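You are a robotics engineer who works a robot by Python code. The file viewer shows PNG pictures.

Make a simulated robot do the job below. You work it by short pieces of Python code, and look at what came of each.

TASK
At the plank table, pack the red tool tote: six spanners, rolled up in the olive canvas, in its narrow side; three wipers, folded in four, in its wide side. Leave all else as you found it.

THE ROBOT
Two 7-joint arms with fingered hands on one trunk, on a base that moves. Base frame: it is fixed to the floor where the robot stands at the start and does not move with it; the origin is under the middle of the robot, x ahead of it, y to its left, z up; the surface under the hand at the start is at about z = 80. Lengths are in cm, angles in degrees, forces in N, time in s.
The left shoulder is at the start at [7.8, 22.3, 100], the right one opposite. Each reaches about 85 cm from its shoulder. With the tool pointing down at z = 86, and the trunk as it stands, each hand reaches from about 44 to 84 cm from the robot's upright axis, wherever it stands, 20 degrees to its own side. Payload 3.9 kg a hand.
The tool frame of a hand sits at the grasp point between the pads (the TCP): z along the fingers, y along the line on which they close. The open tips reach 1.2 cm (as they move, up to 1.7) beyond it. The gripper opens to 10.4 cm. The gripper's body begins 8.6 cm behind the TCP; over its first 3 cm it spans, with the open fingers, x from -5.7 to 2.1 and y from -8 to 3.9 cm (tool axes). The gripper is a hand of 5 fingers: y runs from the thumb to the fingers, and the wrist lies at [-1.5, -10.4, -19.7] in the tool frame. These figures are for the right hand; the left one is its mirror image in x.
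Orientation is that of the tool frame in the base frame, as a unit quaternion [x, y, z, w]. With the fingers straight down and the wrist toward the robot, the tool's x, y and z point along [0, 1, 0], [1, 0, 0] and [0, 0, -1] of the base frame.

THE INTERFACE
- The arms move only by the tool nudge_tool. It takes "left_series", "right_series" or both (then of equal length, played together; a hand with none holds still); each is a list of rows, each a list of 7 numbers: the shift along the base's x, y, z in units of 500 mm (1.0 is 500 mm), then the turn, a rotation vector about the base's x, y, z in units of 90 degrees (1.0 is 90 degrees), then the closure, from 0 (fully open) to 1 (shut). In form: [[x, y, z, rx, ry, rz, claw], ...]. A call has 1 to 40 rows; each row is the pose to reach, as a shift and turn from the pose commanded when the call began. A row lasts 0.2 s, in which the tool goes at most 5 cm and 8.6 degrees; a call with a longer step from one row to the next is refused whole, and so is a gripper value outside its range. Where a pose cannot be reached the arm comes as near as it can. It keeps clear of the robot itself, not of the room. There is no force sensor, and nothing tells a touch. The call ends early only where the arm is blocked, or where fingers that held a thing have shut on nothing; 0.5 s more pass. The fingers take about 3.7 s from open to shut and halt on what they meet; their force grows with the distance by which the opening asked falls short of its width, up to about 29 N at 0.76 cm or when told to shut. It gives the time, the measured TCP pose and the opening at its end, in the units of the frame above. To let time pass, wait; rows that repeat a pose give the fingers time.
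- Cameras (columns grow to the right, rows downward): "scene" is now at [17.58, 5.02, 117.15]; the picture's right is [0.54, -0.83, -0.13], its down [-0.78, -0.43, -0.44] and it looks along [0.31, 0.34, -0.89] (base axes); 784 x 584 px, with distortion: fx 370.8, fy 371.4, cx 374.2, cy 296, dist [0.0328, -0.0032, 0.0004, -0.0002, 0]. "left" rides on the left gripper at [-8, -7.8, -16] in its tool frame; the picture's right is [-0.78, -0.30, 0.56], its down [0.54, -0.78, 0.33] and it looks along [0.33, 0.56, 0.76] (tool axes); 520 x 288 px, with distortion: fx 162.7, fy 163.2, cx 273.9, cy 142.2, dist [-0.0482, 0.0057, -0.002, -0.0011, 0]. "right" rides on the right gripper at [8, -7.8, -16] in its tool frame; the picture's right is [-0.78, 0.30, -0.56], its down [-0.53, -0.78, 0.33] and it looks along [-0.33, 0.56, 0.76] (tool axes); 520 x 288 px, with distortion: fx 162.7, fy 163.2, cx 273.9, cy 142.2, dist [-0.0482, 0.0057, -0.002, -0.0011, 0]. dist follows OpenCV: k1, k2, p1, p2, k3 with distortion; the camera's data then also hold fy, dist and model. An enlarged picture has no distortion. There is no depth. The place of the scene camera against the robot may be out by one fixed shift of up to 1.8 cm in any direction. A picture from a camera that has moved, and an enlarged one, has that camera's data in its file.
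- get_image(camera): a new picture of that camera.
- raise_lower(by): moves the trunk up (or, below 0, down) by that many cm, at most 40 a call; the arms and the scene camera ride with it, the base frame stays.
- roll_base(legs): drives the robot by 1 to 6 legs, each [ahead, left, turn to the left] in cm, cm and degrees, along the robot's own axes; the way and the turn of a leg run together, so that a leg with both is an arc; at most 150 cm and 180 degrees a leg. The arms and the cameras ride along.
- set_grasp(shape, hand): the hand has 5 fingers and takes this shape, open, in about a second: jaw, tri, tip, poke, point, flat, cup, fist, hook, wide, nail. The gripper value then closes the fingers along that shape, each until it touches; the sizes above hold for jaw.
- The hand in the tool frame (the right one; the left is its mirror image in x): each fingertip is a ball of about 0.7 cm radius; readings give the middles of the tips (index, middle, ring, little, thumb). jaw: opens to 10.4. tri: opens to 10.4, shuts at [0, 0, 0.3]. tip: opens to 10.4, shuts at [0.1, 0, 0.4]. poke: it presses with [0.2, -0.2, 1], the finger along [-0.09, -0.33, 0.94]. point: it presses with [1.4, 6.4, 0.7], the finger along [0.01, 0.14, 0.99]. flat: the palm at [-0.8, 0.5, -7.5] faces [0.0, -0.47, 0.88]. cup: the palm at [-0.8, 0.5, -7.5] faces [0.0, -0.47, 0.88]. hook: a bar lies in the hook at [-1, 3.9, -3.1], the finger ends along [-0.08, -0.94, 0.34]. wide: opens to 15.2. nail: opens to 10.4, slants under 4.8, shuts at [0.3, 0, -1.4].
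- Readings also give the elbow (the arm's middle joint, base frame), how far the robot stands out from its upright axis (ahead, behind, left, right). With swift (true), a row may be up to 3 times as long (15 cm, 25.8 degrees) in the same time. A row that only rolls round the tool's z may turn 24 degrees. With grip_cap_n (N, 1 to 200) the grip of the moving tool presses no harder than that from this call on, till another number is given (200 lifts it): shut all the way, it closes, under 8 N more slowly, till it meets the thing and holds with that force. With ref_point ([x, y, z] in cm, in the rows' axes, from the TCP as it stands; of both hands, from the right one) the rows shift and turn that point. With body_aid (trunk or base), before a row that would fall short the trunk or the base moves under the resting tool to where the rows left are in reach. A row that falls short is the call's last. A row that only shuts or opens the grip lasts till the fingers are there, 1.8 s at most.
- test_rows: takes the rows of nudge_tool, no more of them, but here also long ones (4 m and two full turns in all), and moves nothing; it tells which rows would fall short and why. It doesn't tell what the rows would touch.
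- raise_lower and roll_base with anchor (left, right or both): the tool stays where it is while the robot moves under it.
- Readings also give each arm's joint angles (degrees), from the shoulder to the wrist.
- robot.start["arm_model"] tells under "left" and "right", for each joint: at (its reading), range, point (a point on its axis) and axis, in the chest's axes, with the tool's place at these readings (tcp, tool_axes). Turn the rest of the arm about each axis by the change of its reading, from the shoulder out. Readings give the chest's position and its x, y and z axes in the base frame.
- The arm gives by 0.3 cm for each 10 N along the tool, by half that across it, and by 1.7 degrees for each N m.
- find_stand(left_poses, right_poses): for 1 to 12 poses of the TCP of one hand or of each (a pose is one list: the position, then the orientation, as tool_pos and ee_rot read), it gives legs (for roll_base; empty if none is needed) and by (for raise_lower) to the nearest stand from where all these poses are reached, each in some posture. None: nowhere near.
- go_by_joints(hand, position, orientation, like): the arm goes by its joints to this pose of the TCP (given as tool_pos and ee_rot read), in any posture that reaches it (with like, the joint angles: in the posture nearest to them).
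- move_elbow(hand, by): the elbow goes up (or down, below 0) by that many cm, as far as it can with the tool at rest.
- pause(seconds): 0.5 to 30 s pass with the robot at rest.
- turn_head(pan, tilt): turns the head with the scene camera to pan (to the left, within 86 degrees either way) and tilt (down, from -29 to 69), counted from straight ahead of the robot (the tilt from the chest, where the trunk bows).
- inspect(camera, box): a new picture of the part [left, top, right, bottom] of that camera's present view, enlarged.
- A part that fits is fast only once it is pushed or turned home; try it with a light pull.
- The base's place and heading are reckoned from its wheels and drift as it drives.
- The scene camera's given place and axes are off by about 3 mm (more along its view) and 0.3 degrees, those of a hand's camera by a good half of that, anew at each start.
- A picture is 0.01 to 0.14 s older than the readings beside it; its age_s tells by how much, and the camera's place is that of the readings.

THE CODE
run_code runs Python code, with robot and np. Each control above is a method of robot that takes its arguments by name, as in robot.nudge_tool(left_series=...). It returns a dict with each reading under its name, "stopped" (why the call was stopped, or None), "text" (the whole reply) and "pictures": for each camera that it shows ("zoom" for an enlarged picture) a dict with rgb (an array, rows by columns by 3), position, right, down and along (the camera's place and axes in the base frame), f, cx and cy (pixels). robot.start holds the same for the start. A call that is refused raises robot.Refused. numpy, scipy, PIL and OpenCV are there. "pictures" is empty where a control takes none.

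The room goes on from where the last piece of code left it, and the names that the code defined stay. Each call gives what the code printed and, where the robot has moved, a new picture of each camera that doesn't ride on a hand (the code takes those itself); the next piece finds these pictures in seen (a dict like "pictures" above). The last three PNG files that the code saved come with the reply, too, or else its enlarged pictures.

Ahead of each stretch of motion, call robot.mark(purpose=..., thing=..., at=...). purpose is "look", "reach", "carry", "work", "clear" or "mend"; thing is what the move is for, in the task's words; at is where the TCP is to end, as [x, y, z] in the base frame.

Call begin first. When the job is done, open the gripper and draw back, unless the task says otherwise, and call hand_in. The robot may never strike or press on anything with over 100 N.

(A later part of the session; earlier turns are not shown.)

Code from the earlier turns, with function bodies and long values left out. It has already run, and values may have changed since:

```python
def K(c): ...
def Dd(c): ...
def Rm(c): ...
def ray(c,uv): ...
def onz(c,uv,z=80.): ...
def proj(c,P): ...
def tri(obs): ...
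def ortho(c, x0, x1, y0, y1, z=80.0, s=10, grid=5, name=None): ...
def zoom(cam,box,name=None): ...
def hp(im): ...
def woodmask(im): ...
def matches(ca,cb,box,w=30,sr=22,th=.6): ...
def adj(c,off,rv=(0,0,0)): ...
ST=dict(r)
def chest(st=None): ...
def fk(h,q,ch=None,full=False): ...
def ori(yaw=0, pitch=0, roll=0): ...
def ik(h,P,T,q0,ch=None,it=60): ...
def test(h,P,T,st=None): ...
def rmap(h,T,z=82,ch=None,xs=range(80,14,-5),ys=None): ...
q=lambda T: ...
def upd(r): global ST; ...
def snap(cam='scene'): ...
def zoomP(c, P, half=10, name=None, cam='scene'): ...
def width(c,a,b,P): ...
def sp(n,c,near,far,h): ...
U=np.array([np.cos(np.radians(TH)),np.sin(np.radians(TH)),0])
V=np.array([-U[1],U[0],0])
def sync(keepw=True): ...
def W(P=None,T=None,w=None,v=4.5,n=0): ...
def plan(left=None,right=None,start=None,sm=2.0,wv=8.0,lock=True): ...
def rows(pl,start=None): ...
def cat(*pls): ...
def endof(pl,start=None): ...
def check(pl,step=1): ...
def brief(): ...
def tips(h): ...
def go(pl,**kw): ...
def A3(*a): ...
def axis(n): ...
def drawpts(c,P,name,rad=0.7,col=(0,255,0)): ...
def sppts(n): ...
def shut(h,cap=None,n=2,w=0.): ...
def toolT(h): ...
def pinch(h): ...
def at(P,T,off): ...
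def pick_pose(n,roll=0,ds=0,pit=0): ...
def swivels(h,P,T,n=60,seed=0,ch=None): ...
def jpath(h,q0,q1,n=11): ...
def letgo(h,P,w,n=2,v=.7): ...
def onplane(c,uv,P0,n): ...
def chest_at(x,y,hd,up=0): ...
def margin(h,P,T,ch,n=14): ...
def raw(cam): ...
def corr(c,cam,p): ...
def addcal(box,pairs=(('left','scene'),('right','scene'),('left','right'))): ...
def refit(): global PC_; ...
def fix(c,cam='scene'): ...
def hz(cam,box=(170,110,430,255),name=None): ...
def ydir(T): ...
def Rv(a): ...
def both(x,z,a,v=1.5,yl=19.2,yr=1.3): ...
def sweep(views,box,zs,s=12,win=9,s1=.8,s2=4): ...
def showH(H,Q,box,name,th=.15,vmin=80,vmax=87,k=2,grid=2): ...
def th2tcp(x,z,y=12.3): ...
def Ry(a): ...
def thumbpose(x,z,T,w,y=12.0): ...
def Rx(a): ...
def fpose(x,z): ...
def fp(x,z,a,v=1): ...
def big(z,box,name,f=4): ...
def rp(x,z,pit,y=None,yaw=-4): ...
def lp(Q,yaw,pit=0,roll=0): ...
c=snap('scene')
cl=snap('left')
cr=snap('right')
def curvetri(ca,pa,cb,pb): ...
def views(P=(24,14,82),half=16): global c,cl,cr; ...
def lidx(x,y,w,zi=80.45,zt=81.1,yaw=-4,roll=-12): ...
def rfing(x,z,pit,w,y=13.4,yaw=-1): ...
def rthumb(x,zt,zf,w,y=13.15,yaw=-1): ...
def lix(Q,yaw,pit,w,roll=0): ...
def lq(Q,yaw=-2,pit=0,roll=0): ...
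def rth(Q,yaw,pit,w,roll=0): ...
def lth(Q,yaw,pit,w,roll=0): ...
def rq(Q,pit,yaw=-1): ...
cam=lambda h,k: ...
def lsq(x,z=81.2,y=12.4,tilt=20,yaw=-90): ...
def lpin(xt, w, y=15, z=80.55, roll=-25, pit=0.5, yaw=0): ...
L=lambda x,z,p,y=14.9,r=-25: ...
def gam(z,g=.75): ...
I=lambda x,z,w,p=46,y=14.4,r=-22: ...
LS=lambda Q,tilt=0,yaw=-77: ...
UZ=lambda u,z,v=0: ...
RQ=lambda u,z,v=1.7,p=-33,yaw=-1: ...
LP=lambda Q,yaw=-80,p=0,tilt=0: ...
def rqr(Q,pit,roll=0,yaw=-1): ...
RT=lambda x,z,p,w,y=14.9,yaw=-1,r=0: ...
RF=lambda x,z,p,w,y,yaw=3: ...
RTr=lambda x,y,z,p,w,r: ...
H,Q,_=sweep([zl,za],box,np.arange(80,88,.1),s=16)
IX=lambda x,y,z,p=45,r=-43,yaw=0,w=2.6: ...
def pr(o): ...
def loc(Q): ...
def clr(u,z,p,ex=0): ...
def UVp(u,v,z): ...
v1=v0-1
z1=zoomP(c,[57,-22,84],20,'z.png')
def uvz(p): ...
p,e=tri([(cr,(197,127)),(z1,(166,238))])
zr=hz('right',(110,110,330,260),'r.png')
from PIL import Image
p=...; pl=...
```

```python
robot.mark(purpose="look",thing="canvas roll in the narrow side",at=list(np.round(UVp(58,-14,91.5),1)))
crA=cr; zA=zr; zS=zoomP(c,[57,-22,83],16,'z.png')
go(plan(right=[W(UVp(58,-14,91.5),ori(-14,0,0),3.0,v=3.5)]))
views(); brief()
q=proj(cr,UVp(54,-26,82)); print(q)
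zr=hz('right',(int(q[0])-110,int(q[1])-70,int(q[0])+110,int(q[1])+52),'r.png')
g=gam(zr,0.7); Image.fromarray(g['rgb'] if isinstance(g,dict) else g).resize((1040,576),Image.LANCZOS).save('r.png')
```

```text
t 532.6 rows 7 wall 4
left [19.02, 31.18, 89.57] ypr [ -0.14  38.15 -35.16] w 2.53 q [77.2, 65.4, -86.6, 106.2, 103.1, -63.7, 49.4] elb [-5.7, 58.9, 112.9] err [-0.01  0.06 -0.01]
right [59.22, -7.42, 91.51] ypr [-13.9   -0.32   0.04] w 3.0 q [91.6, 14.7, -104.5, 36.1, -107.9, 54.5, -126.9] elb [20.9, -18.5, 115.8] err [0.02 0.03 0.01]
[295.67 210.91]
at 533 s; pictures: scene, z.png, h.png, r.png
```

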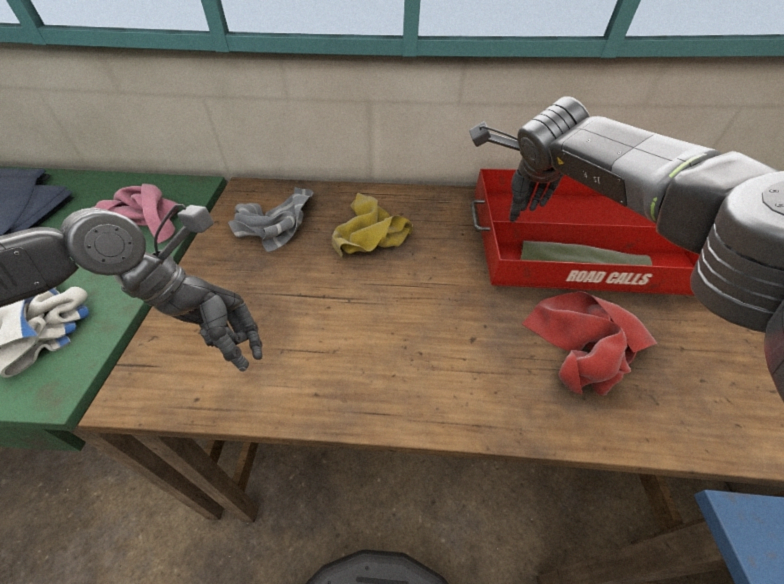

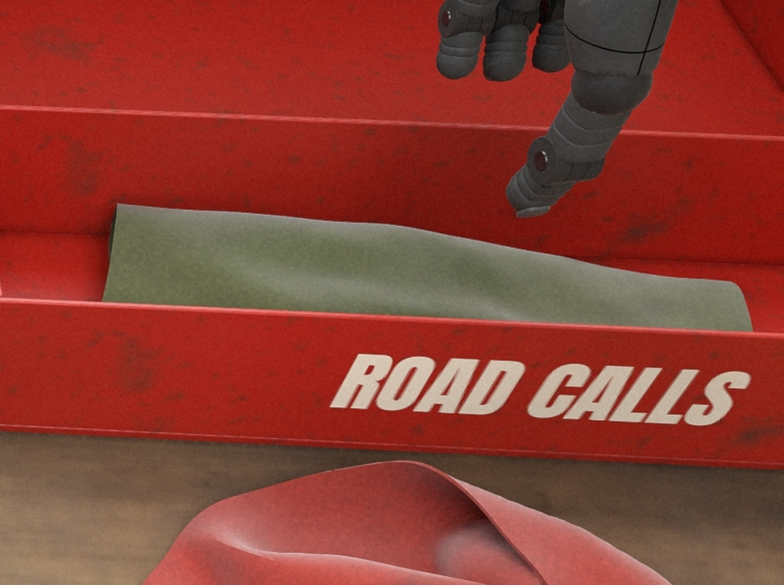

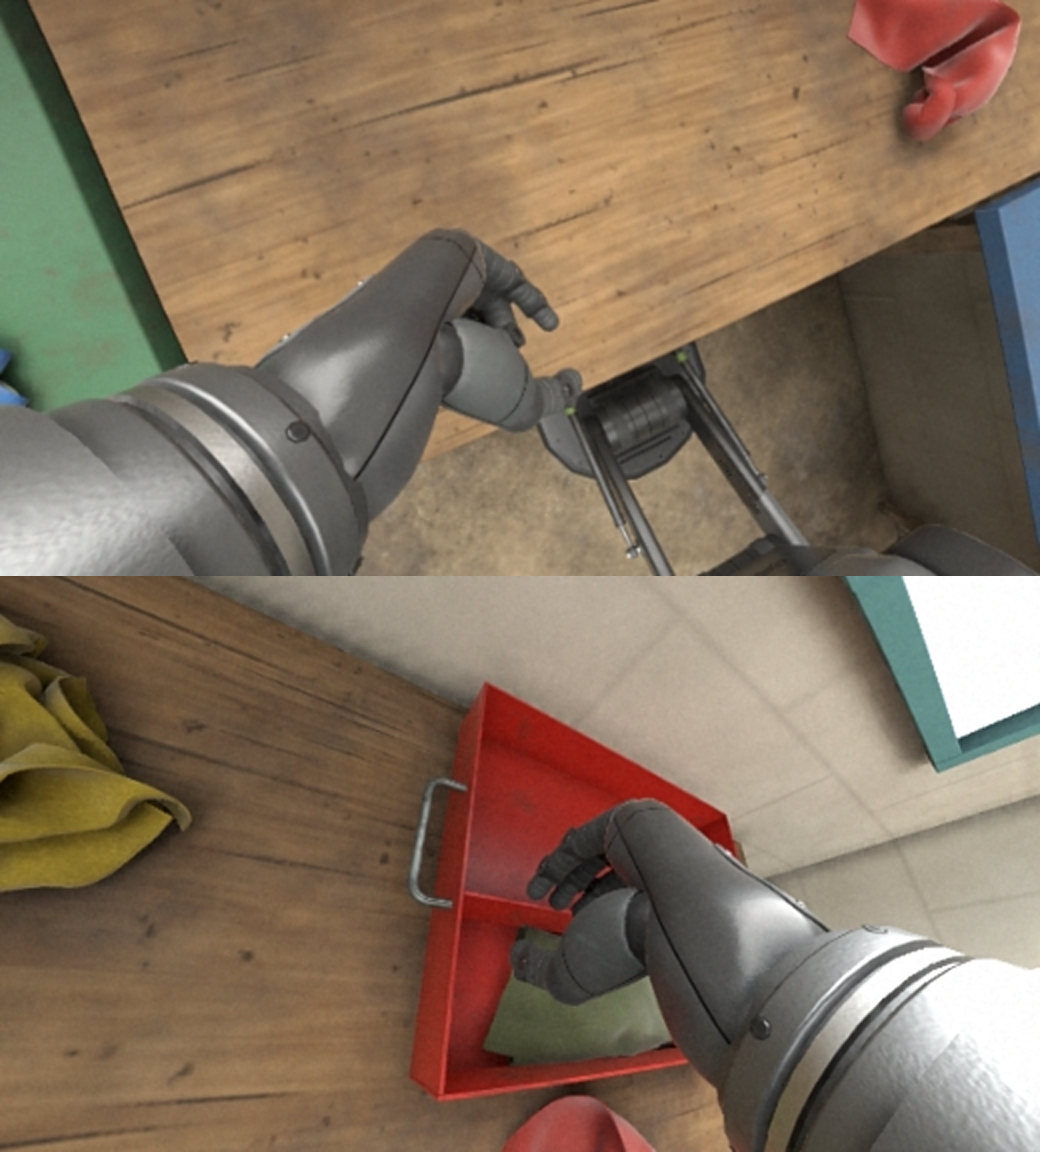

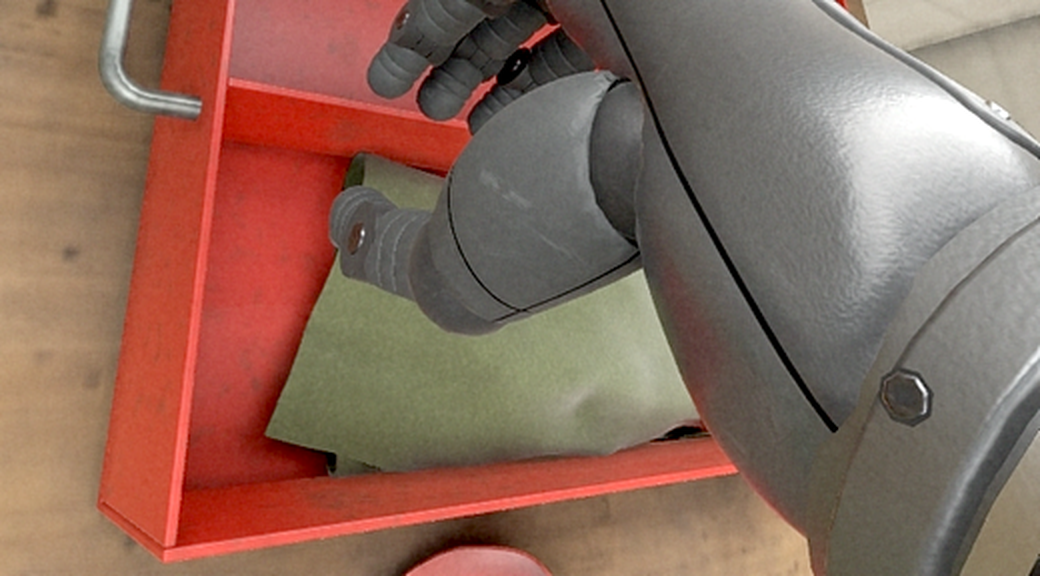

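```python
print(ST.keys() if isinstance(ST,dict) else type(ST))
for k,v in ST.items():
    if k not in ('pictures','text','arm_model'): print(k,str(v)[:300])
from scipy.spatial.transform import Rotation as R_
def quat(T): return list(T.as_quat() if hasattr(T,'as_quat') else R_.from_matrix(T).as_quat())
poses=[]
for (u,z,t) in [(50,81.2,-12),(54,83,5),(58,85,20)]:
    P,T=LP(UVp(u,-29.5,z),yaw=-83.6,p=0,tilt=t); poses.append(list(P)+quat(T))
    M=T.as_matrix() if hasattr(T,'as_matrix') else T
    print(t,np.round(M[:,2],2),np.round(M[:,1],2))
print(robot.find_stand(left_poses=poses)['text'][:600])
for zz in [70,75,80,85]: print(zz,np.round(onz(c,(697,490),zz),1))
```

```text
dict_keys(['stopped', 'text', 't', 'left_tool_pos', 'left_ee_rot', 'left_grip_width', 'left_shape', 'left_fingertips', 'left_joint angles', 'left_elbow', 'right_tool_pos', 'right_ee_rot', 'right_grip_width', 'right_shape', 'right_fingertips', 'right_joint angles', 'right_elbow', 'trunk travel left (down, up)', 'robot x, y, heading', 'stands out', 'chest position', 'chest axes', 'head pan, tilt', 'pictures', "left joints allow a turn about the tool's z of", "right joints allow a turn about the tool's z of", 'stopped in row 5 (left hand)', 'stopped in row 15 (left hand)', 'left hand out of reach, approached as far as the arm can'])
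stopped None
t 532.6
left_tool_pos [19.02, 31.18, 89.57]
left_ee_rot [0.568, 0.706, -0.422, -0.019]
left_grip_width 2.53
left_shape tip
left_fingertips [[-0.03, 2.09, 0.36], [0.87, -0.26, -4.73], [2.44, -0.8, -5.49], [3.64, -0.8, -6.16], [0.01, -2.06, 0.32]]
left_joint angles [77.2, 65.4, -86.6, 106.2, 103.1, -63.7, 49.4]
left_elbow [-5.7, 58.9, 112.9]
right_tool_pos [59.22, -7.42, 91.51]
right_ee_rot [0.787, 0.616, 0.002, 0.002]
right_grip_width 3.0
right_shape jaw
right_fingertips [[0.67, 2.1, 0.37], [-1.09, 2.18, 0.38], [-2.78, 2.2, 0.03], [-4.19, 2.53, -1.19], [0.03, -2.23, 0.32]]
right_joint angles [91.6, 14.7, -104.5, 36.1, -107.9, 54.5, -126.9]
right_elbow [20.9, -18.5, 115.8]
trunk travel left (down, up) [-28.4, 10.7]
robot x, y, heading [-16.68, 5.83, 6.6]
stands out [79.0, 38.0, 58.0, 36.0]
chest position [-18.18, 5.87, 116.96]
chest axes [[0.9918, 0.1194, -0.0448], [-0.1196, 0.9928, -0.0009], [0.0444, 0.0063, 0.999]]
head pan, tilt [4.0, 46.0]
left joints allow a turn about the tool's z of [130.0, -140.0]
right joints allow a turn about the tool's z of [20.0, -30.0]
stopped in row 5 (left hand) the held thing left the tool; the commanded pose is now the measured one
stopped in row 15 (left hand) the held thing left the tool; the commanded pose is now the measured one
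left hand out of reach, approached as far as the arm can row 1
-12 [ 0.21  0.02 -0.98] [ 0.11 -0.99  0.  ]
5 [-0.09 -0.01 -1.  ] [ 0.11 -0.99  0.  ]
20 [-0.34 -0.04 -0.94] [ 0.11 -0.99  0.  ]
legs: [[15.0, -15.0, 0.0], [0.0, 0.0, -60.0]]
by: -10.0
70 [ 20.2 -38.   70. ]
75 [ 18.2 -34.5  75. ]
80 [ 16.1 -30.9  80. ]
85 [ 14.1 -27.4  85. ]
at 533 s; pictures: scene
```

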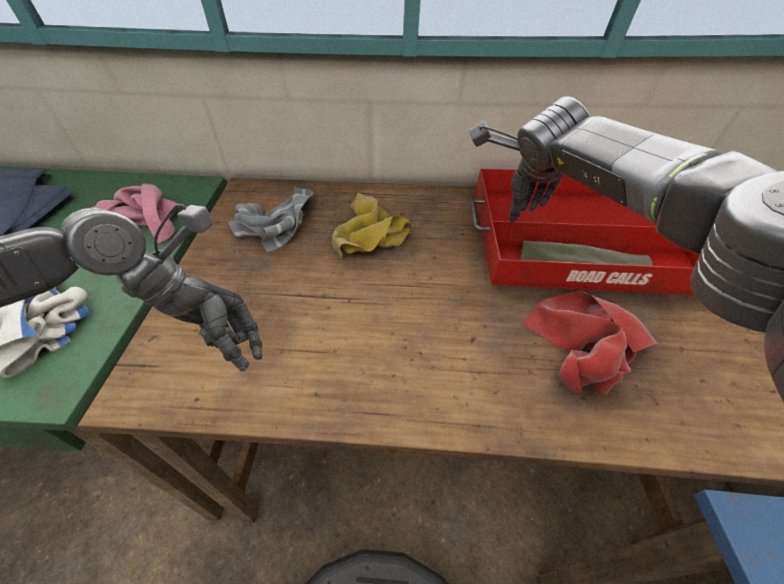

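```python
def M3(T): return T.as_matrix() if hasattr(T,'as_matrix') else np.array(T)
def like(T0,M): return R_.from_matrix(M) if hasattr(T0,'as_matrix') else M
def equiv(P,T,st):
    x0,y0,h0=ST['robot x, y, heading']; d=np.radians(h0-st[2])
    Rz=R_.from_rotvec([0,0,d]).as_matrix()
    return np.array([x0,y0,0])+Rz@(np.array(P)-np.array([st[0],st[1],0])), like(T,Rz@M3(T))
def tst(h,poses,st=None,step=3):
    ws=[W(*(equiv(P,T,st) if st else (P,T)),None,v=4.5) for P,T in poses]
    pl=plan(**{h:ws},sm=0)
    n=len(pl[h]); return check(pl,step=max(1,int(np.ceil(n/38))))['text']
import io,contextlib
Ls=[LP(UVp(u,-29.5,z),yaw=-83.6,p=0,tilt=t) for (u,z,t) in [(52,92,0),(50,81.2,12),(54,83,5),(58,85,20)]]
for st in [(0,0,0),(0,0,-15),(0,0,-30),(-4,2,-20),(-4,2,-35)]:
    with contextlib.redirect_stdout(io.StringIO()): t=tst('left',Ls,st)
    print(st,t[:330].replace('\n',' | '))
```

```text
(0, 0, 0) left hand would fall short: row 13, 14, 15, 16, 17, 18 (row 13: joint 2 at its end (1 is at the shoulder); short by 1.8 cm and 3.0 degrees; no clear posture reaches the last pose from here; it does with the base 20.0 cm ahead and 0.0 to the left; with body_aid the robot looks for a place from which the rows are in reach) | left fi
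(0, 0, -15) left hand would fall short: row 16, 17 (row 16: the arm is stretched; short by 2.1 cm and 6.0 degrees; the last pose is in reach with the trunk moved by -15.0 cm; with body_aid the robot looks for a place from which the rows are in reach) | left fingertips at the last pose, as now bent (base frame): [[49.4, 5.3, 84.9], [50.5, 8.6,
(0, 0, -30) left hand would fall short: row 15 (row 15: the arm is stretched; short by 0.6 cm and 2.0 degrees; the last pose is in reach with the trunk moved by -15.0 cm; with body_aid the robot looks for a place from which the rows are in reach) | left fingertips at the last pose, as now bent (base frame): [[47.3, 22.4, 84.9], [47.5, 25.9, 8
(-4, 2, -20) left hand would fall short: row 13, 14, 15, 16 (row 13: joint 4 at its end (1 is at the shoulder); short by 2.6 cm and 3.0 degrees; the last pose is in reach with the trunk moved by -25.0 cm; with body_aid the robot looks for a place from which the rows are in reach) | left fingertips at the last pose, as now bent (base frame): [[
(-4, 2, -35) left hand would fall short: row 15 (row 15: the arm is stretched; short by 2.1 cm and 7.0 degrees; the last pose is in reach with the trunk moved by -20.0 cm; with body_aid the robot looks for a place from which the rows are in reach) | left fingertips at the last pose, as now bent (base frame): [[50.0, 29.0, 84.9], [49.9, 32.6, 8
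at 533 s; pictures: scene
```

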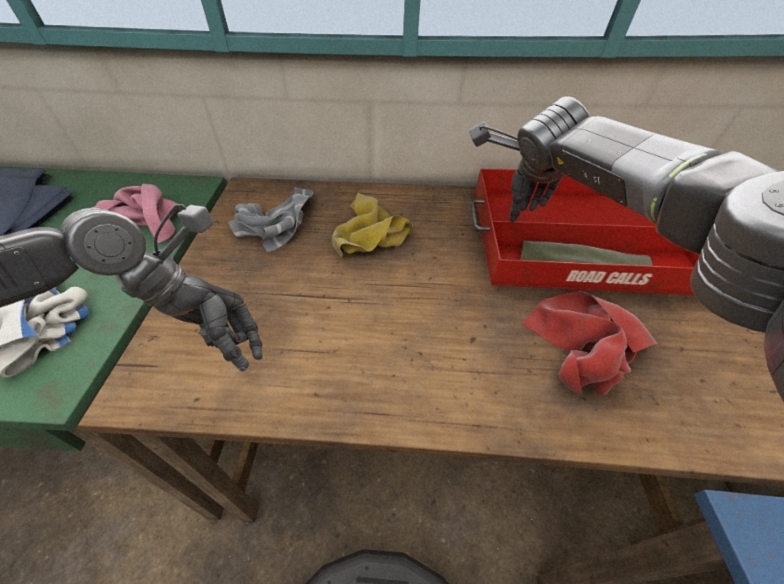

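```python
def leg_to(st):
    x0,y0,h0=ST['robot x, y, heading']; a=np.radians(h0); dx,dy=st[0]-x0,st[1]-y0; th=np.radians(st[2]-h0)
    d=np.array([dx*np.cos(a)+dy*np.sin(a),-dx*np.sin(a)+dy*np.cos(a)])
    if abs(th)>1e-6:
        Mx=np.array([[np.sin(th),-(1-np.cos(th))],[1-np.cos(th),np.sin(th)]])/th; d=np.linalg.solve(Mx,d)
    return [float(d[0]),float(d[1]),float(np.degrees(th))]
Ls=[LP(UVp(u,-29.5,z),yaw=-83.6,p=0,tilt=t) for (u,z,t) in [(52,92,0),(50,81.2,12),(54,83,5),(58,85,-10)]]
with contextlib.redirect_stdout(io.StringIO()): t=tst('left',Ls,(-0.5,1,-18))
print(t[:200])
crB=cr
lg=leg_to((-0.5,1,-18)); print(lg)
if 'every row' in t:
    robot.mark(purpose="mend",thing="canvas roll in the narrow side",at=[42,9,89.6])
    r=robot.roll_base(legs=[lg]); upd(r); sync(); print(r['stopped'],ST['robot x, y, heading'],ST['stands out'])
    views(); brief()
```

```text
every row is in reach
left fingertips at the last pose, as now bent (base frame): [[50.2, 8.0, 84.9], [49.0, 10.1, 90.1], [50.0, 11.2, 91.2], [50.8, 11.8, 92.0], [48.0, 11.6, 85.0]]
[16.707749149357525, -3.223829861899558, -24.6]
None [-0.81, 1.21, -18.1] [79.0, 38.0, 58.0, 36.0]
left [42.27, 8.84, 89.57] ypr [-25.34  38.03 -35.11] w 2.52 q [77.2, 65.4, -86.6, 106.2, 103.1, -63.7, 49.4] elb [31.7, 44.5, 112.9] err [0. 0. 0.]
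right [62.22, -43.15, 91.57] ypr [-39.07  -0.41   0.06] w 3.04 q [91.6, 14.7, -104.5, 36.2, -107.9, 54.5, -126.9] elb [22.8, -36.9, 115.9] err [0. 0. 0.]
at 535 s; pictures: scene, h.png
```

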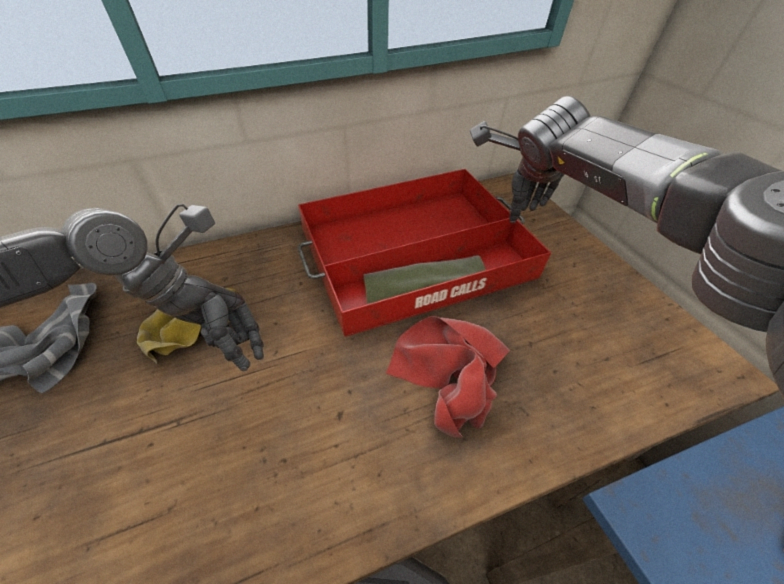

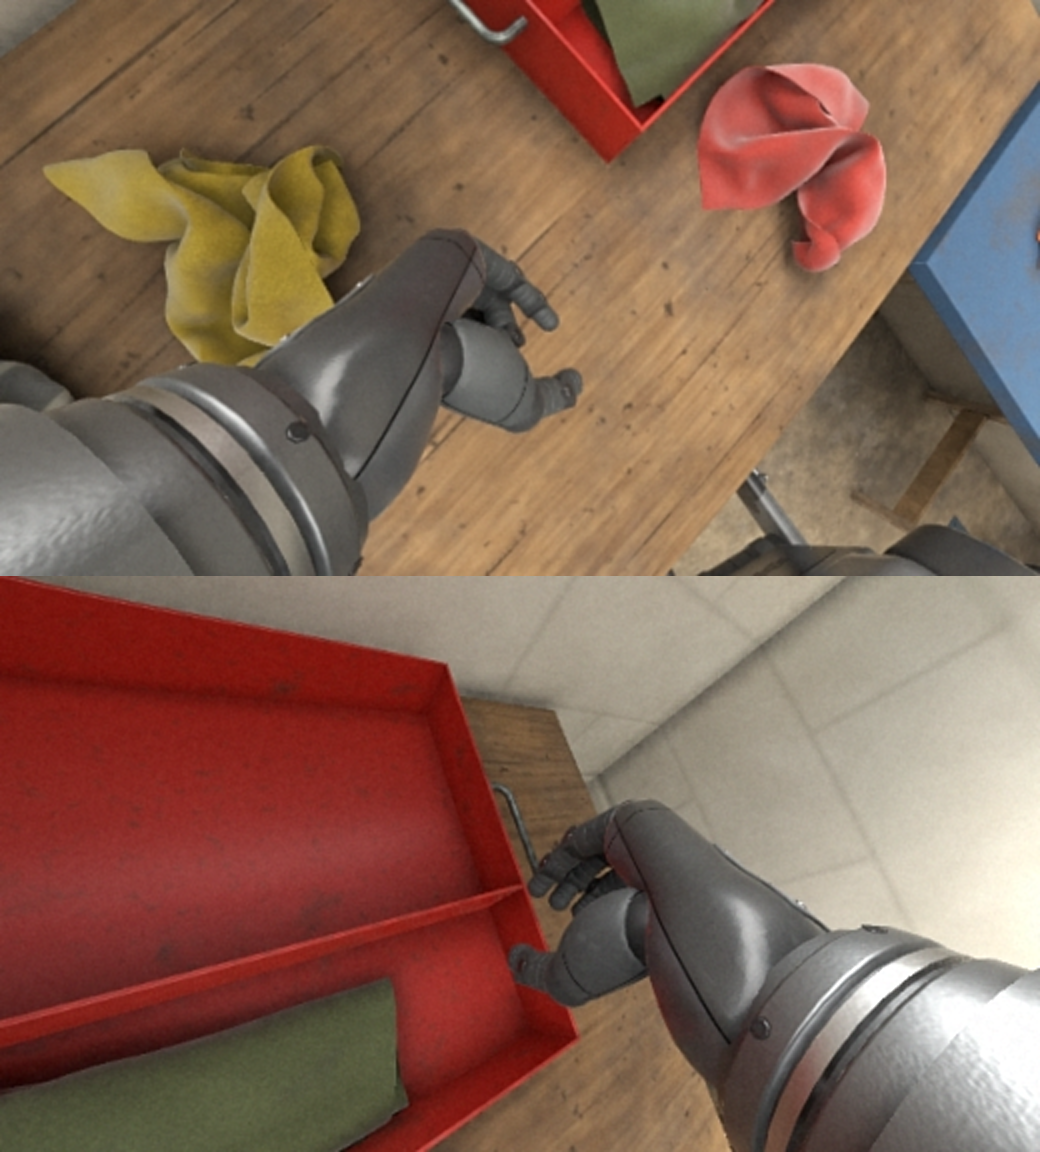

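```python
zS=zoomP(c,[57,-24,84],27,'z.png')
print(np.round(cr['position'],1),uvz(np.array(cr['position'])))
for nm,uv in [('nr',(288.5,231)),('dr',(262,155)),('fr',(222.5,44))]: print(nm,uvz(onz(cr,uv,86.8)))
print('nl',uvz(onz(cl,(321.5,65),86.8)))
for nm,uv in [('nl',(340,313)),('nr',(550,252)),('fl',(298,205)),('fr',(465,170))]: print(nm,uvz(onz(c,uv,86.8)))
def inview(h,P,T,pts):
    M=M3(T); s=1 if h=='right' else -1
    cc=dict(cr if h=='right' else cl); cc['position']=P+M@np.array([8*s,-7.8,-16]); 
    cc['right']=M@np.array([-0.78,0.30*s,-0.56*s]); cc['down']=M@np.array([-0.53*s,-0.78,0.33]); cc['along']=M@np.array([-0.33*s,0.56,0.76])
    return uvz(cc['position']),[list(np.round(proj(cc,p)).astype(int)) for p in pts]
pts=[UVp(49,-17,82),UVp(60,-17,82),UVp(49,-42,82),UVp(60,-42,82)]
for (u,v,z,yaw,p,r) in [(60,-46,92,6,0,35),(58,-44,92,20,0,35),(60,-44,92,6,-10,40),(56,-46,92,0,10,40),(58,-48,92,30,-10,30)]:
    P=UVp(u,v,z);T=ori(yaw,p,r)
    with contextlib.redirect_stdout(io.StringIO()): t=tst('right',[(P,T)])
    print((u,v,z,yaw,p,r),inview('right',P,T,pts),t[:60])
```

```text
[ 61.1 -32.  107.7] [ 57.11 -38.6  107.7 ]
nr [ 48.07 -52.67  86.8 ]
dr [ 59.89 -52.87  86.8 ]
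fr [ 81.03 -52.93  86.8 ]
nl [ 47.99 -11.03  86.8 ]
nl [ 48.25 -10.66  86.8 ]
nr [ 48.2  -52.89  86.8 ]
fl [ 80.98 -11.09  86.8 ]
fr [ 80.45 -52.88  86.8 ]
(60, -46, 92, 6, 0, 35) (array([ 52.18, -48.57, 109.7 ]), [[np.int64(87), np.int64(206)], [np.int64(134), np.int64(153)], [np.int64(219), np.int64(264)], [np.int64(249), np.int64(190)]]) right hand would fall short: row 5, 6, 7, 8 (row 5: joint 7 
(58, -44, 92, 20, 0, 35) (array([ 51.04, -48.38, 109.7 ]), [[np.int64(128), np.int64(163)], [np.int64(173), np.int64(126)], [np.int64(227), np.int64(242)], [np.int64(267), np.int64(181)]]) right hand would fall short: row 5, 6, 7, 8, 9 (row 5: joint
(60, -44, 92, 6, -10, 40) (array([ 49.27, -48.08, 107.78]), [[np.int64(92), np.int64(221)], [np.int64(146), np.int64(169)], [np.int64(229), np.int64(287)], [np.int64(261), np.int64(205)]]) right hand would fall short: row 5, 6, 7, 8 (row 5: joint 7 
(56, -46, 92, 0, 10, 40) (array([ 50.91, -49.61, 110.49]), [[np.int64(126), np.int64(200)], [np.int64(152), np.int64(149)], [np.int64(247), np.int64(228)], [np.int64(261), np.int64(164)]]) right hand would fall short: row 5, 6, 7 (row 5: joint 7 at 
(58, -48, 92, 30, -10, 30) (array([ 48.55, -53.3 , 108.23]), [[np.int64(122), np.int64(132)], [np.int64(174), np.int64(111)], [np.int64(190), np.int64(221)], [np.int64(246), np.int64(175)]]) right hand would fall short: row 4, 5, 6, 7, 8, 9, 10 (row 4
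at 535 s; pictures: scene, z.png
```

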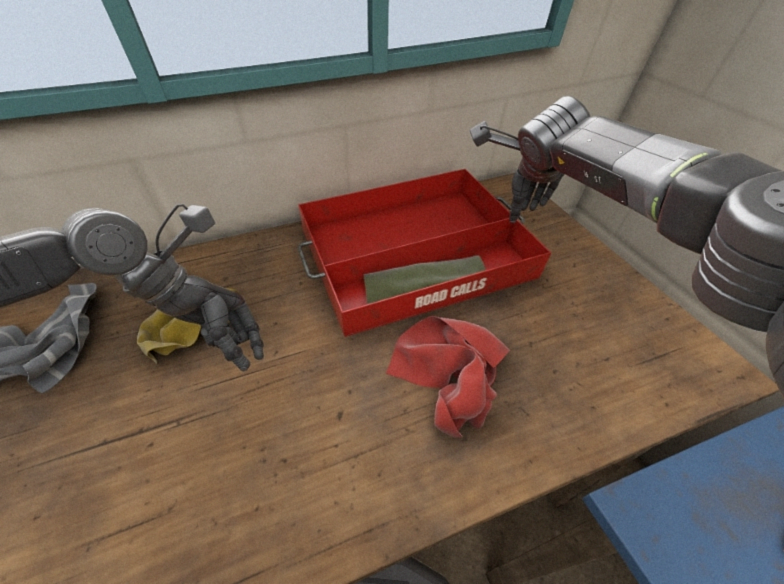

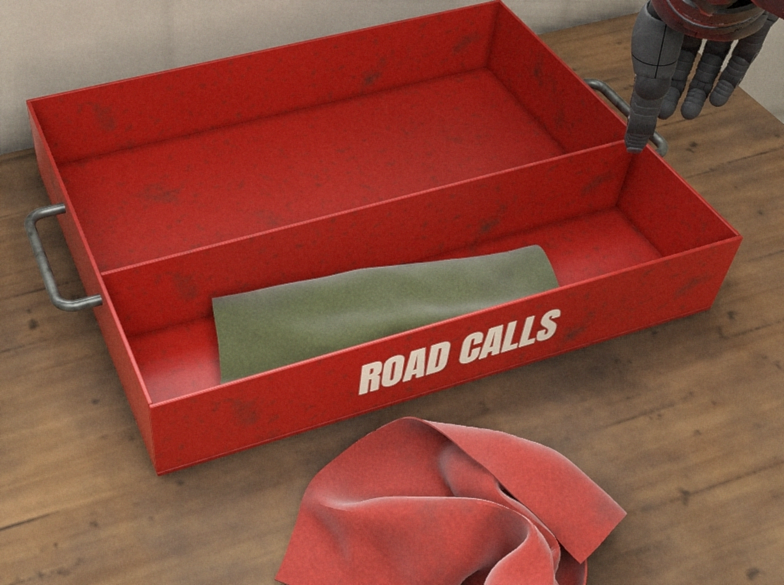

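```python
uN,uD=48.25,59.8
for (u,v,z,yaw,p,r) in [(56,-48,92,-30,0,30),(55,-48,92,-30,0,42),(57,-48,92,-20,-10,35),(52,-50,92,-25,10,35),(56,-50,92,-35,-10,45),(50,-48,92,-30,15,40)]:
    P=UVp(u,v,z);T=ori(yaw,p,r)
    with contextlib.redirect_stdout(io.StringIO()): t=tst('right',[(P,T)])
    a,b=inview('right',P,T,pts)
    print((u,v,z,yaw,p,r),a,np.array(b).tolist(),t[:70])
```

```text
(56, -48, 92, -30, 0, 30) [ 49.09 -44.23 109.86] [[11, 340], [52, 230], [240, 255], [226, 183]] every row is in reach
right fingertips at the last pose, as now bent (
(55, -48, 92, -30, 0, 42) [ 45.9  -47.2  109.24] [[74, 320], [99, 233], [252, 253], [237, 185]] every row is in reach
right fingertips at the last pose, as now bent (
(57, -48, 92, -20, -10, 35) [ 46.2  -45.57 108.07] [[-12, 314], [66, 211], [229, 274], [230, 194]] every row is in reach
right fingertips at the last pose, as now bent (
(52, -50, 92, -25, 10, 35) [ 46.7  -49.84 110.78] [[81, 254], [95, 188], [231, 217], [223, 156]] every row is in reach
right fingertips at the last pose, as now bent (
(56, -50, 92, -35, -10, 45) [ 44.29 -47.21 107.36] [[-49, 447], [55, 276], [240, 287], [224, 209]] every row is in reach
right fingertips at the last pose, as now bent (
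(50, -48, 92, -30, 15, 40) [ 45.09 -49.55 110.82] [[122, 252], [122, 193], [250, 202], [234, 147]] every row is in reach
right fingertips at the last pose, as now bent (
at 535 s; pictures: scene
```

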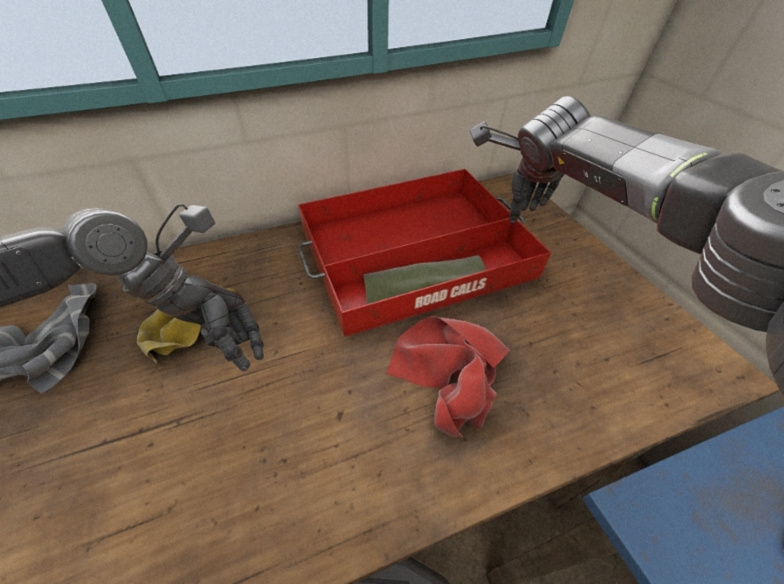

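```python
crC=cr; 
robot.mark(purpose="mend",thing="canvas roll in the narrow side",at=list(np.round(UVp(54,-14,93),1)))
pl=plan(left=[W(np.array([48,1,93.5]),ori(-55,20,-15),5,v=4),W(*LP(UVp(55,-13,93),yaw=-83.6,p=0,tilt=8),8.5,v=4)],right=[W(UVp(57,-50,92),ori(-25,12,35),3.0,v=2)])
t=check(pl)['text']; print(t[:200])
if 'every row' in t:
    go(pl); views(); brief(); print(tips('left'))
    q=proj(cr,UVp(54,-31,82)); zr=hz('right',(int(q[0])-100,int(q[1])-56,int(q[0])+100,int(q[1])+55),'r.png')
    g=gam(zr,0.7); Image.fromarray(g['rgb'] if isinstance(g,dict) else g).resize((1040,576),Image.LANCZOS).save('r.png')
    q=proj(cl,UVp(54,-27,82)); zl=hz('left',(int(q[0])-90,int(q[1])-50,int(q[0])+90,int(q[1])+50),'l.png')
    g=gam(zl,0.7); Image.fromarray(g['rgb'] if isinstance(g,dict) else g).resize((1040,576),Image.LANCZOS).save('l.png')
```

```text
rows 15 step 1 | right hand would fall short: row 6, 7, 8, 9, 10, 11, 12, 13, 14, 15 (row 6: the arm is stretched; short by 0.2 cm and 6.0 degrees; the last pose is in reach with the trunk moved by -5.0 cm; with body_aid the robot looks for a place from which the rows are in reach)
right hand would fall short: row 6, 7, 8, 9, 10, 11, 12, 13, 14, 15 (row 6: the arm is stretched; short by 0.2 cm and 6.0 degrees; the last pose is in reach with the trunk moved by -5.0 cm; with body_
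at 535 s; pictures: scene
```

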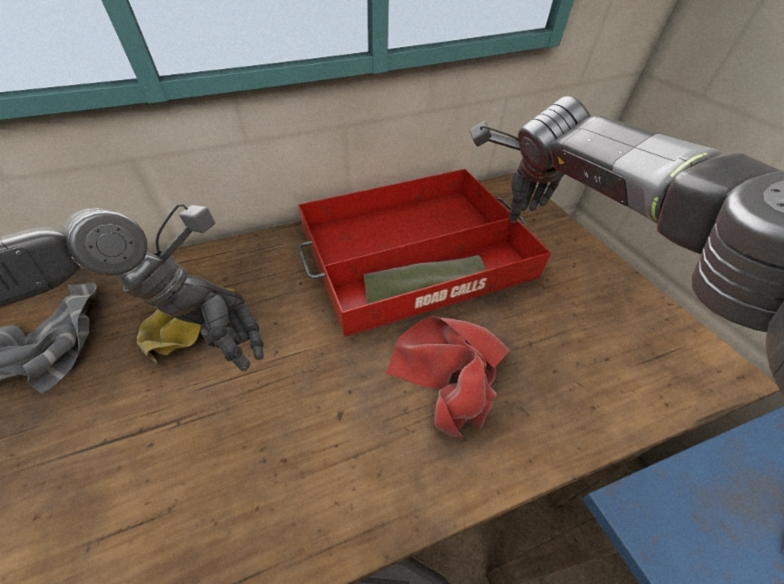

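```python
def ghz(camn,cc,Q,hw,name,g_=0.75):
    q=proj(cc,Q); hh=int(hw*288/520); x0=int(np.clip(q[0]-hw,0,520-2*hw)); y0=int(np.clip(q[1]-hh,0,288-2*hh))
    z=hz(camn,(x0,y0,x0+2*hw,y0+2*hh),name); g=gam(z,g_)
    Image.fromarray(g['rgb'] if isinstance(g,dict) else g).resize((1040,576),Image.LANCZOS).save(name); return z
for (u,v,z,yaw,p,r) in [(56,-47,92,-22,8,32),(55,-47,92,-22,8,32),(54.5,-47,92,-24,7,32),(53,-48,92,-24,9,33)]:
    pl=plan(left=[W(np.array([48,1,93.5]),ori(-55,20,-15),5,v=4),W(*LP(UVp(55,-13,93),yaw=-83.6,p=0,tilt=8),8.5,v=4)],right=[W(UVp(u,v,z),ori(yaw,p,r),3.0,v=2)])
    t=check(pl)['text']; print(t[:100],inview('right',UVp(u,v,z),ori(yaw,p,r),pts)[0])
    if 'every row' in t: break
if 'every row' in t:
    go(pl); views(); brief(); print(tips('left'))
    zr=ghz('right',cr,UVp(54,-31,82),110,'r.png'); zl=ghz('left',cl,UVp(54,-27,82),90,'l.png')
```

```text
rows 15 step 1 | every row is in reach
every row is in reach
left fingertips at the last pose, as now bent (base frame): [[56.4, -8.9, 92.9 [ 50.58 -46.   110.72]
t 538.4 rows 15 wall 3
left [56.16, -6.88, 93.29] ypr [-83.34   0.12  -8.03] w 8.86 q [80.0, 32.3, -75.2, 71.2, 102.0, -64.9, -29.8] elb [40.1, 27.9, 111.1] err [ 0.01 -0.1  -0.04]
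right [60.86, -40.58, 91.98] ypr [-22.16   8.2   31.88] w 3.04 q [82.7, 24.7, -80.1, 34.2, -77.0, 50.6, -163.2] elb [19.3, -41.5, 112.0] err [-0.03 -0.12 -0.02]
[[ 56.63 -11.76  92.83]
 [ 57.64  -6.45  97.85]
 [ 59.23  -5.73  98.39]
 [ 60.5   -5.58  98.88]
 [ 55.52  -1.74  93.05]]
at 538 s; pictures: scene, h.png, r.png, l.png
```

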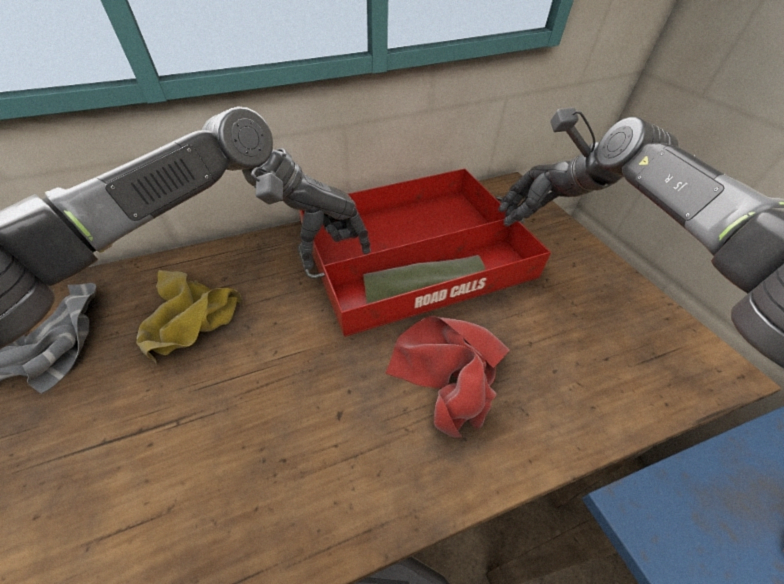

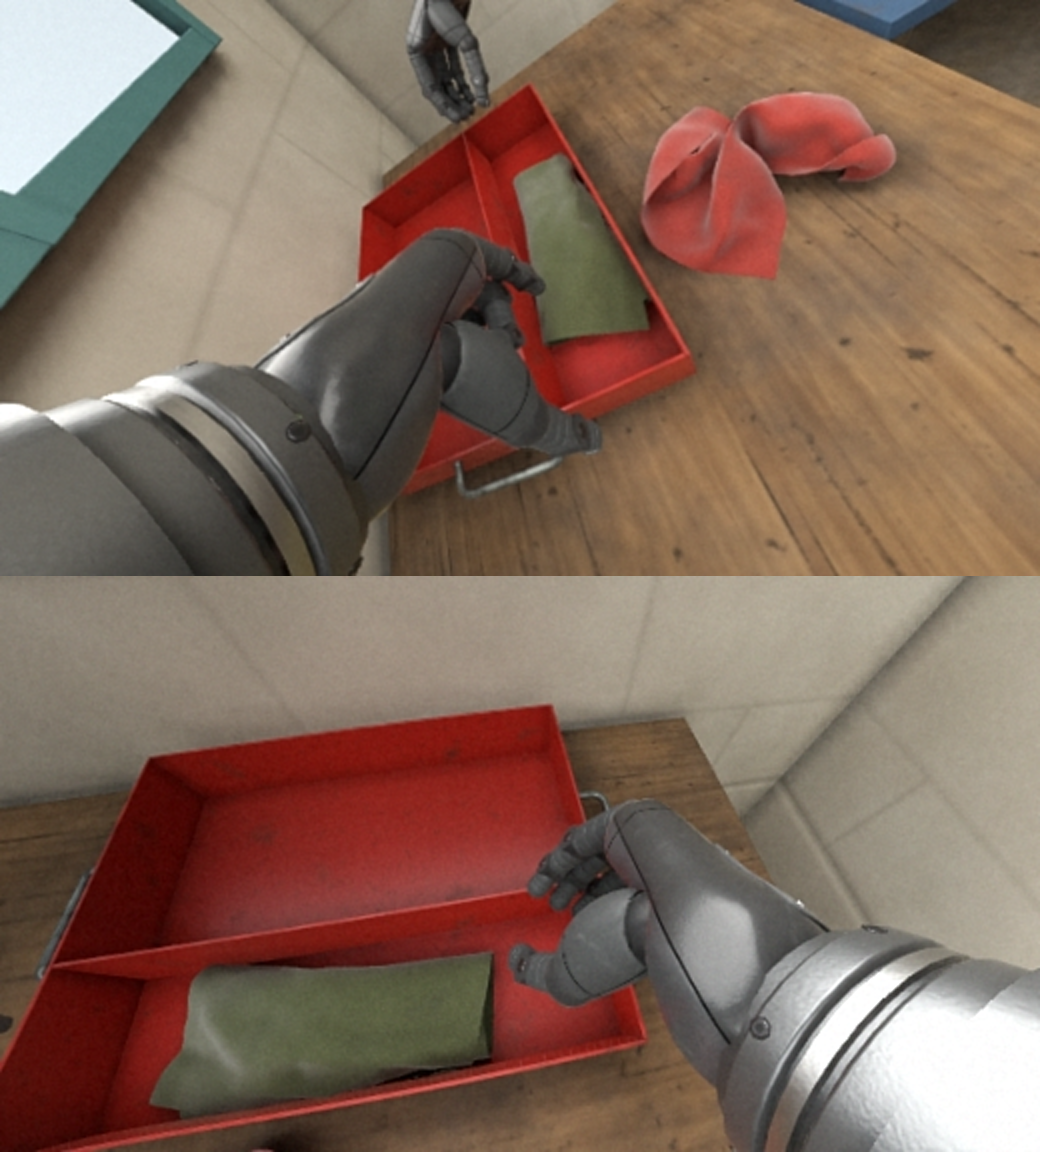

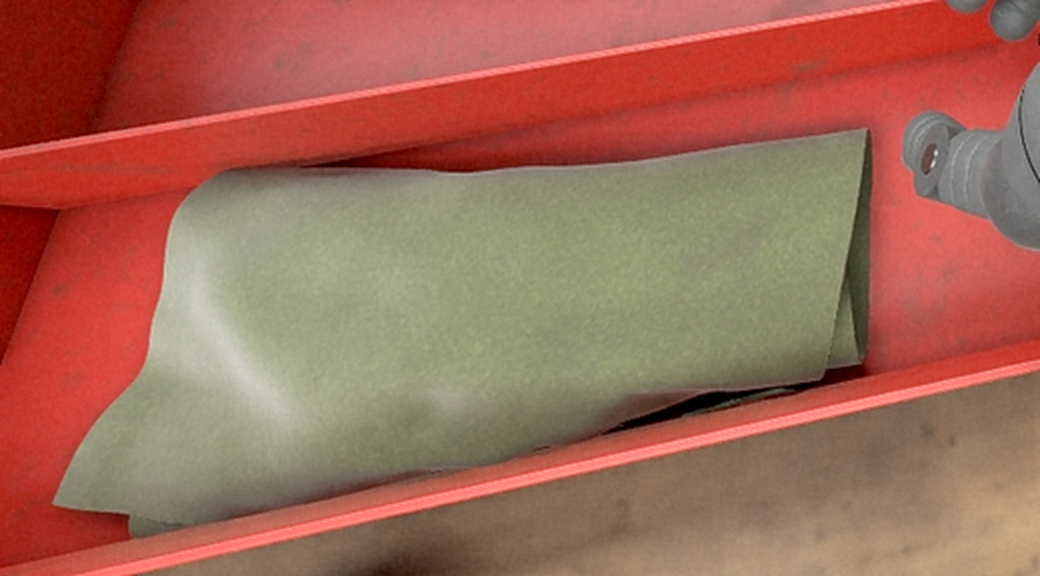

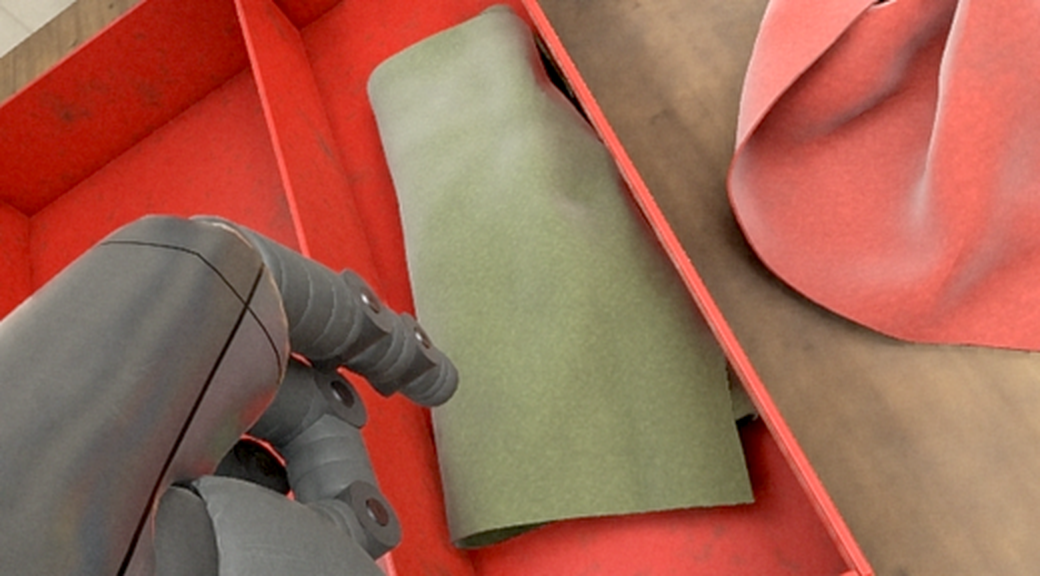

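```python
zS=zoomP(c,[57,-24,82],17,'z.png')
def s2(z,uv): return (uv[0]/2,uv[1]/2)
for a,b in [((53,503),(753,502)),((868,129),(372,80)),((826,378),(512,12)),((130,535),(757,415))]:
    p,e=tri([(zr,s2(zr,a)),(zl,s2(zl,b))]); print(uvz(p),np.round(e,2))
for zz in [81,82,83]:
    print(zz,[uvz(onz(zr,s2(zr,q),zz))[:2].tolist() for q in [(470,172),(650,162),(862,362),(848,275),(700,392),(560,445),(400,478),(220,170)]])
box=(48,64,-40,-8)
H,Q=sweep([zr,zl,zS],box,np.arange(80,85.01,0.15))
showH(H,Q,box,'l.png',th=0.1,vmin=80,vmax=85)
```

```text
[ 50.02 -15.52  81.56] [0.02 0.02]
[ 56.66 -43.02  81.81] [0.21 0.21]
[ 48.84 -40.68  82.41] [0.2 0.2]
[ 48.61 -18.12  81.45] [0. 0.]
81 [[58.37, -27.02], [57.4, -34.08], [48.79, -41.74], [51.73, -41.54], [49.0, -35.97], [48.36, -31.23], [48.46, -26.01], [60.32, -17.3]]
82 [[58.1, -27.66], [57.17, -34.48], [48.85, -41.89], [51.69, -41.69], [49.05, -36.31], [48.43, -31.73], [48.53, -26.69], [59.99, -18.26]]
83 [[57.84, -28.31], [56.94, -34.89], [48.91, -42.04], [51.65, -41.85], [49.1, -36.66], [48.51, -32.23], [48.6, -27.36], [59.67, -19.23]]
Traceback (most recent call last):
  File "code271", line 8, in <module>
    H,Q=sweep([zr,zl,zS],box,np.arange(80,85.01,0.15))
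    ^^^
ValueError: too many values to unpack (expected 2)
at 538 s; pictures: z.png
```

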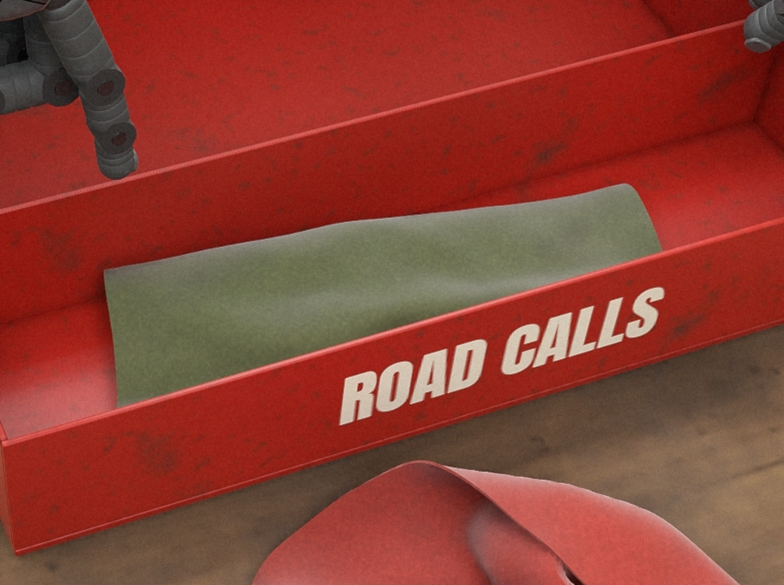

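```python
res=sweep([zr,zl,zS],box,np.arange(80,85.01,0.15))
print([getattr(a,'shape',type(a)) for a in res])
H,Q=res[0],res[1]
showH(H,Q,box,'l.png',th=0.05,vmin=80,vmax=85)
```

```text
[(192, 384), (192, 384), (34, 192, 384)]
at 538 s; pictures: l.png
```

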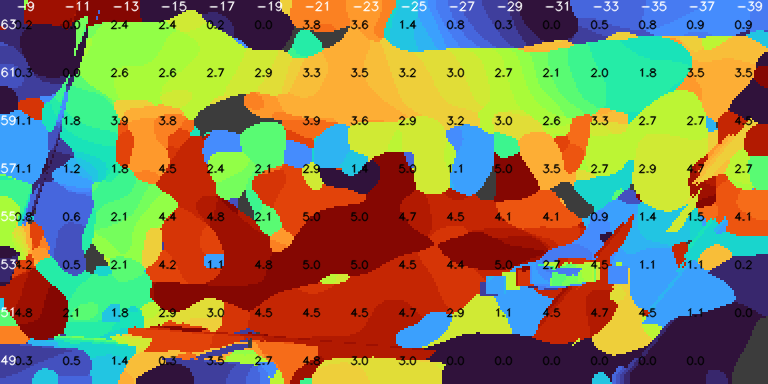

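```python
def LN(u,z,t,w,v=-28.5,yaw=-83.6):
    P,T=LP(UVp(u,v,z),yaw=yaw,p=0,tilt=t); return P,T,w
robot.mark(purpose="mend",thing="canvas roll in the narrow side",at=list(np.round(UVp(49.4,-28.5,82.5),1)))
pl=plan(left=[W(*LN(52,91,12,7.4,-24.5),v=4),W(*LN(49.9,87.5,14,7),v=2.2),W(*LN(49.5,84.6,14,7),v=1.2)])
t=check(pl)['text']; print(t[:250])
if 'every row' in t:
    go(pl); views(); brief(); print([uvz(p) for p in tips('left')])
    zr=ghz('right',cr,UVp(53,-31,83),110,'r.png'); zl=ghz('left',cl,UVp(52,-29,83),90,'l.png')
```

```text
rows 11 step 1 | every row is in reach
every row is in reach
left fingertips at the last pose, as now bent (base frame): [[52.9, -27.7, 84.4], [54.5, -22.3, 89.2], [56.1, -21.7, 89.6], [57.4, -21.4, 90.0], [51.8, -17.7, 84.6]]
t 541.1 rows 11 wall 6
left [52.46, -22.97, 84.93] ypr [-83.54   0.09 -13.8 ] w 7.0 q [75.7, 3.3, -78.2, 40.5, 103.1, -59.1, -34.9] elb [38.3, 11.7, 107.7] err [ 0.01 -0.17  0.01]
right [60.86, -40.65, 91.97] ypr [-22.16   8.2   31.88] w 3.04 q [82.7, 24.7, -80.1, 34.3, -77.0, 50.6, -163.1] elb [19.3, -41.5, 112.0] err [-0.03 -0.19 -0.03]
[array([ 49.42, -32.78,  84.53]), array([ 51.58, -28.27,  89.27]), array([ 53.25, -27.88,  89.68]), array([ 54.61, -28.  ,  89.98]), array([ 49.44, -24.39,  84.66])]
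at 541 s; pictures: scene, h.png, r.png, l.png
```

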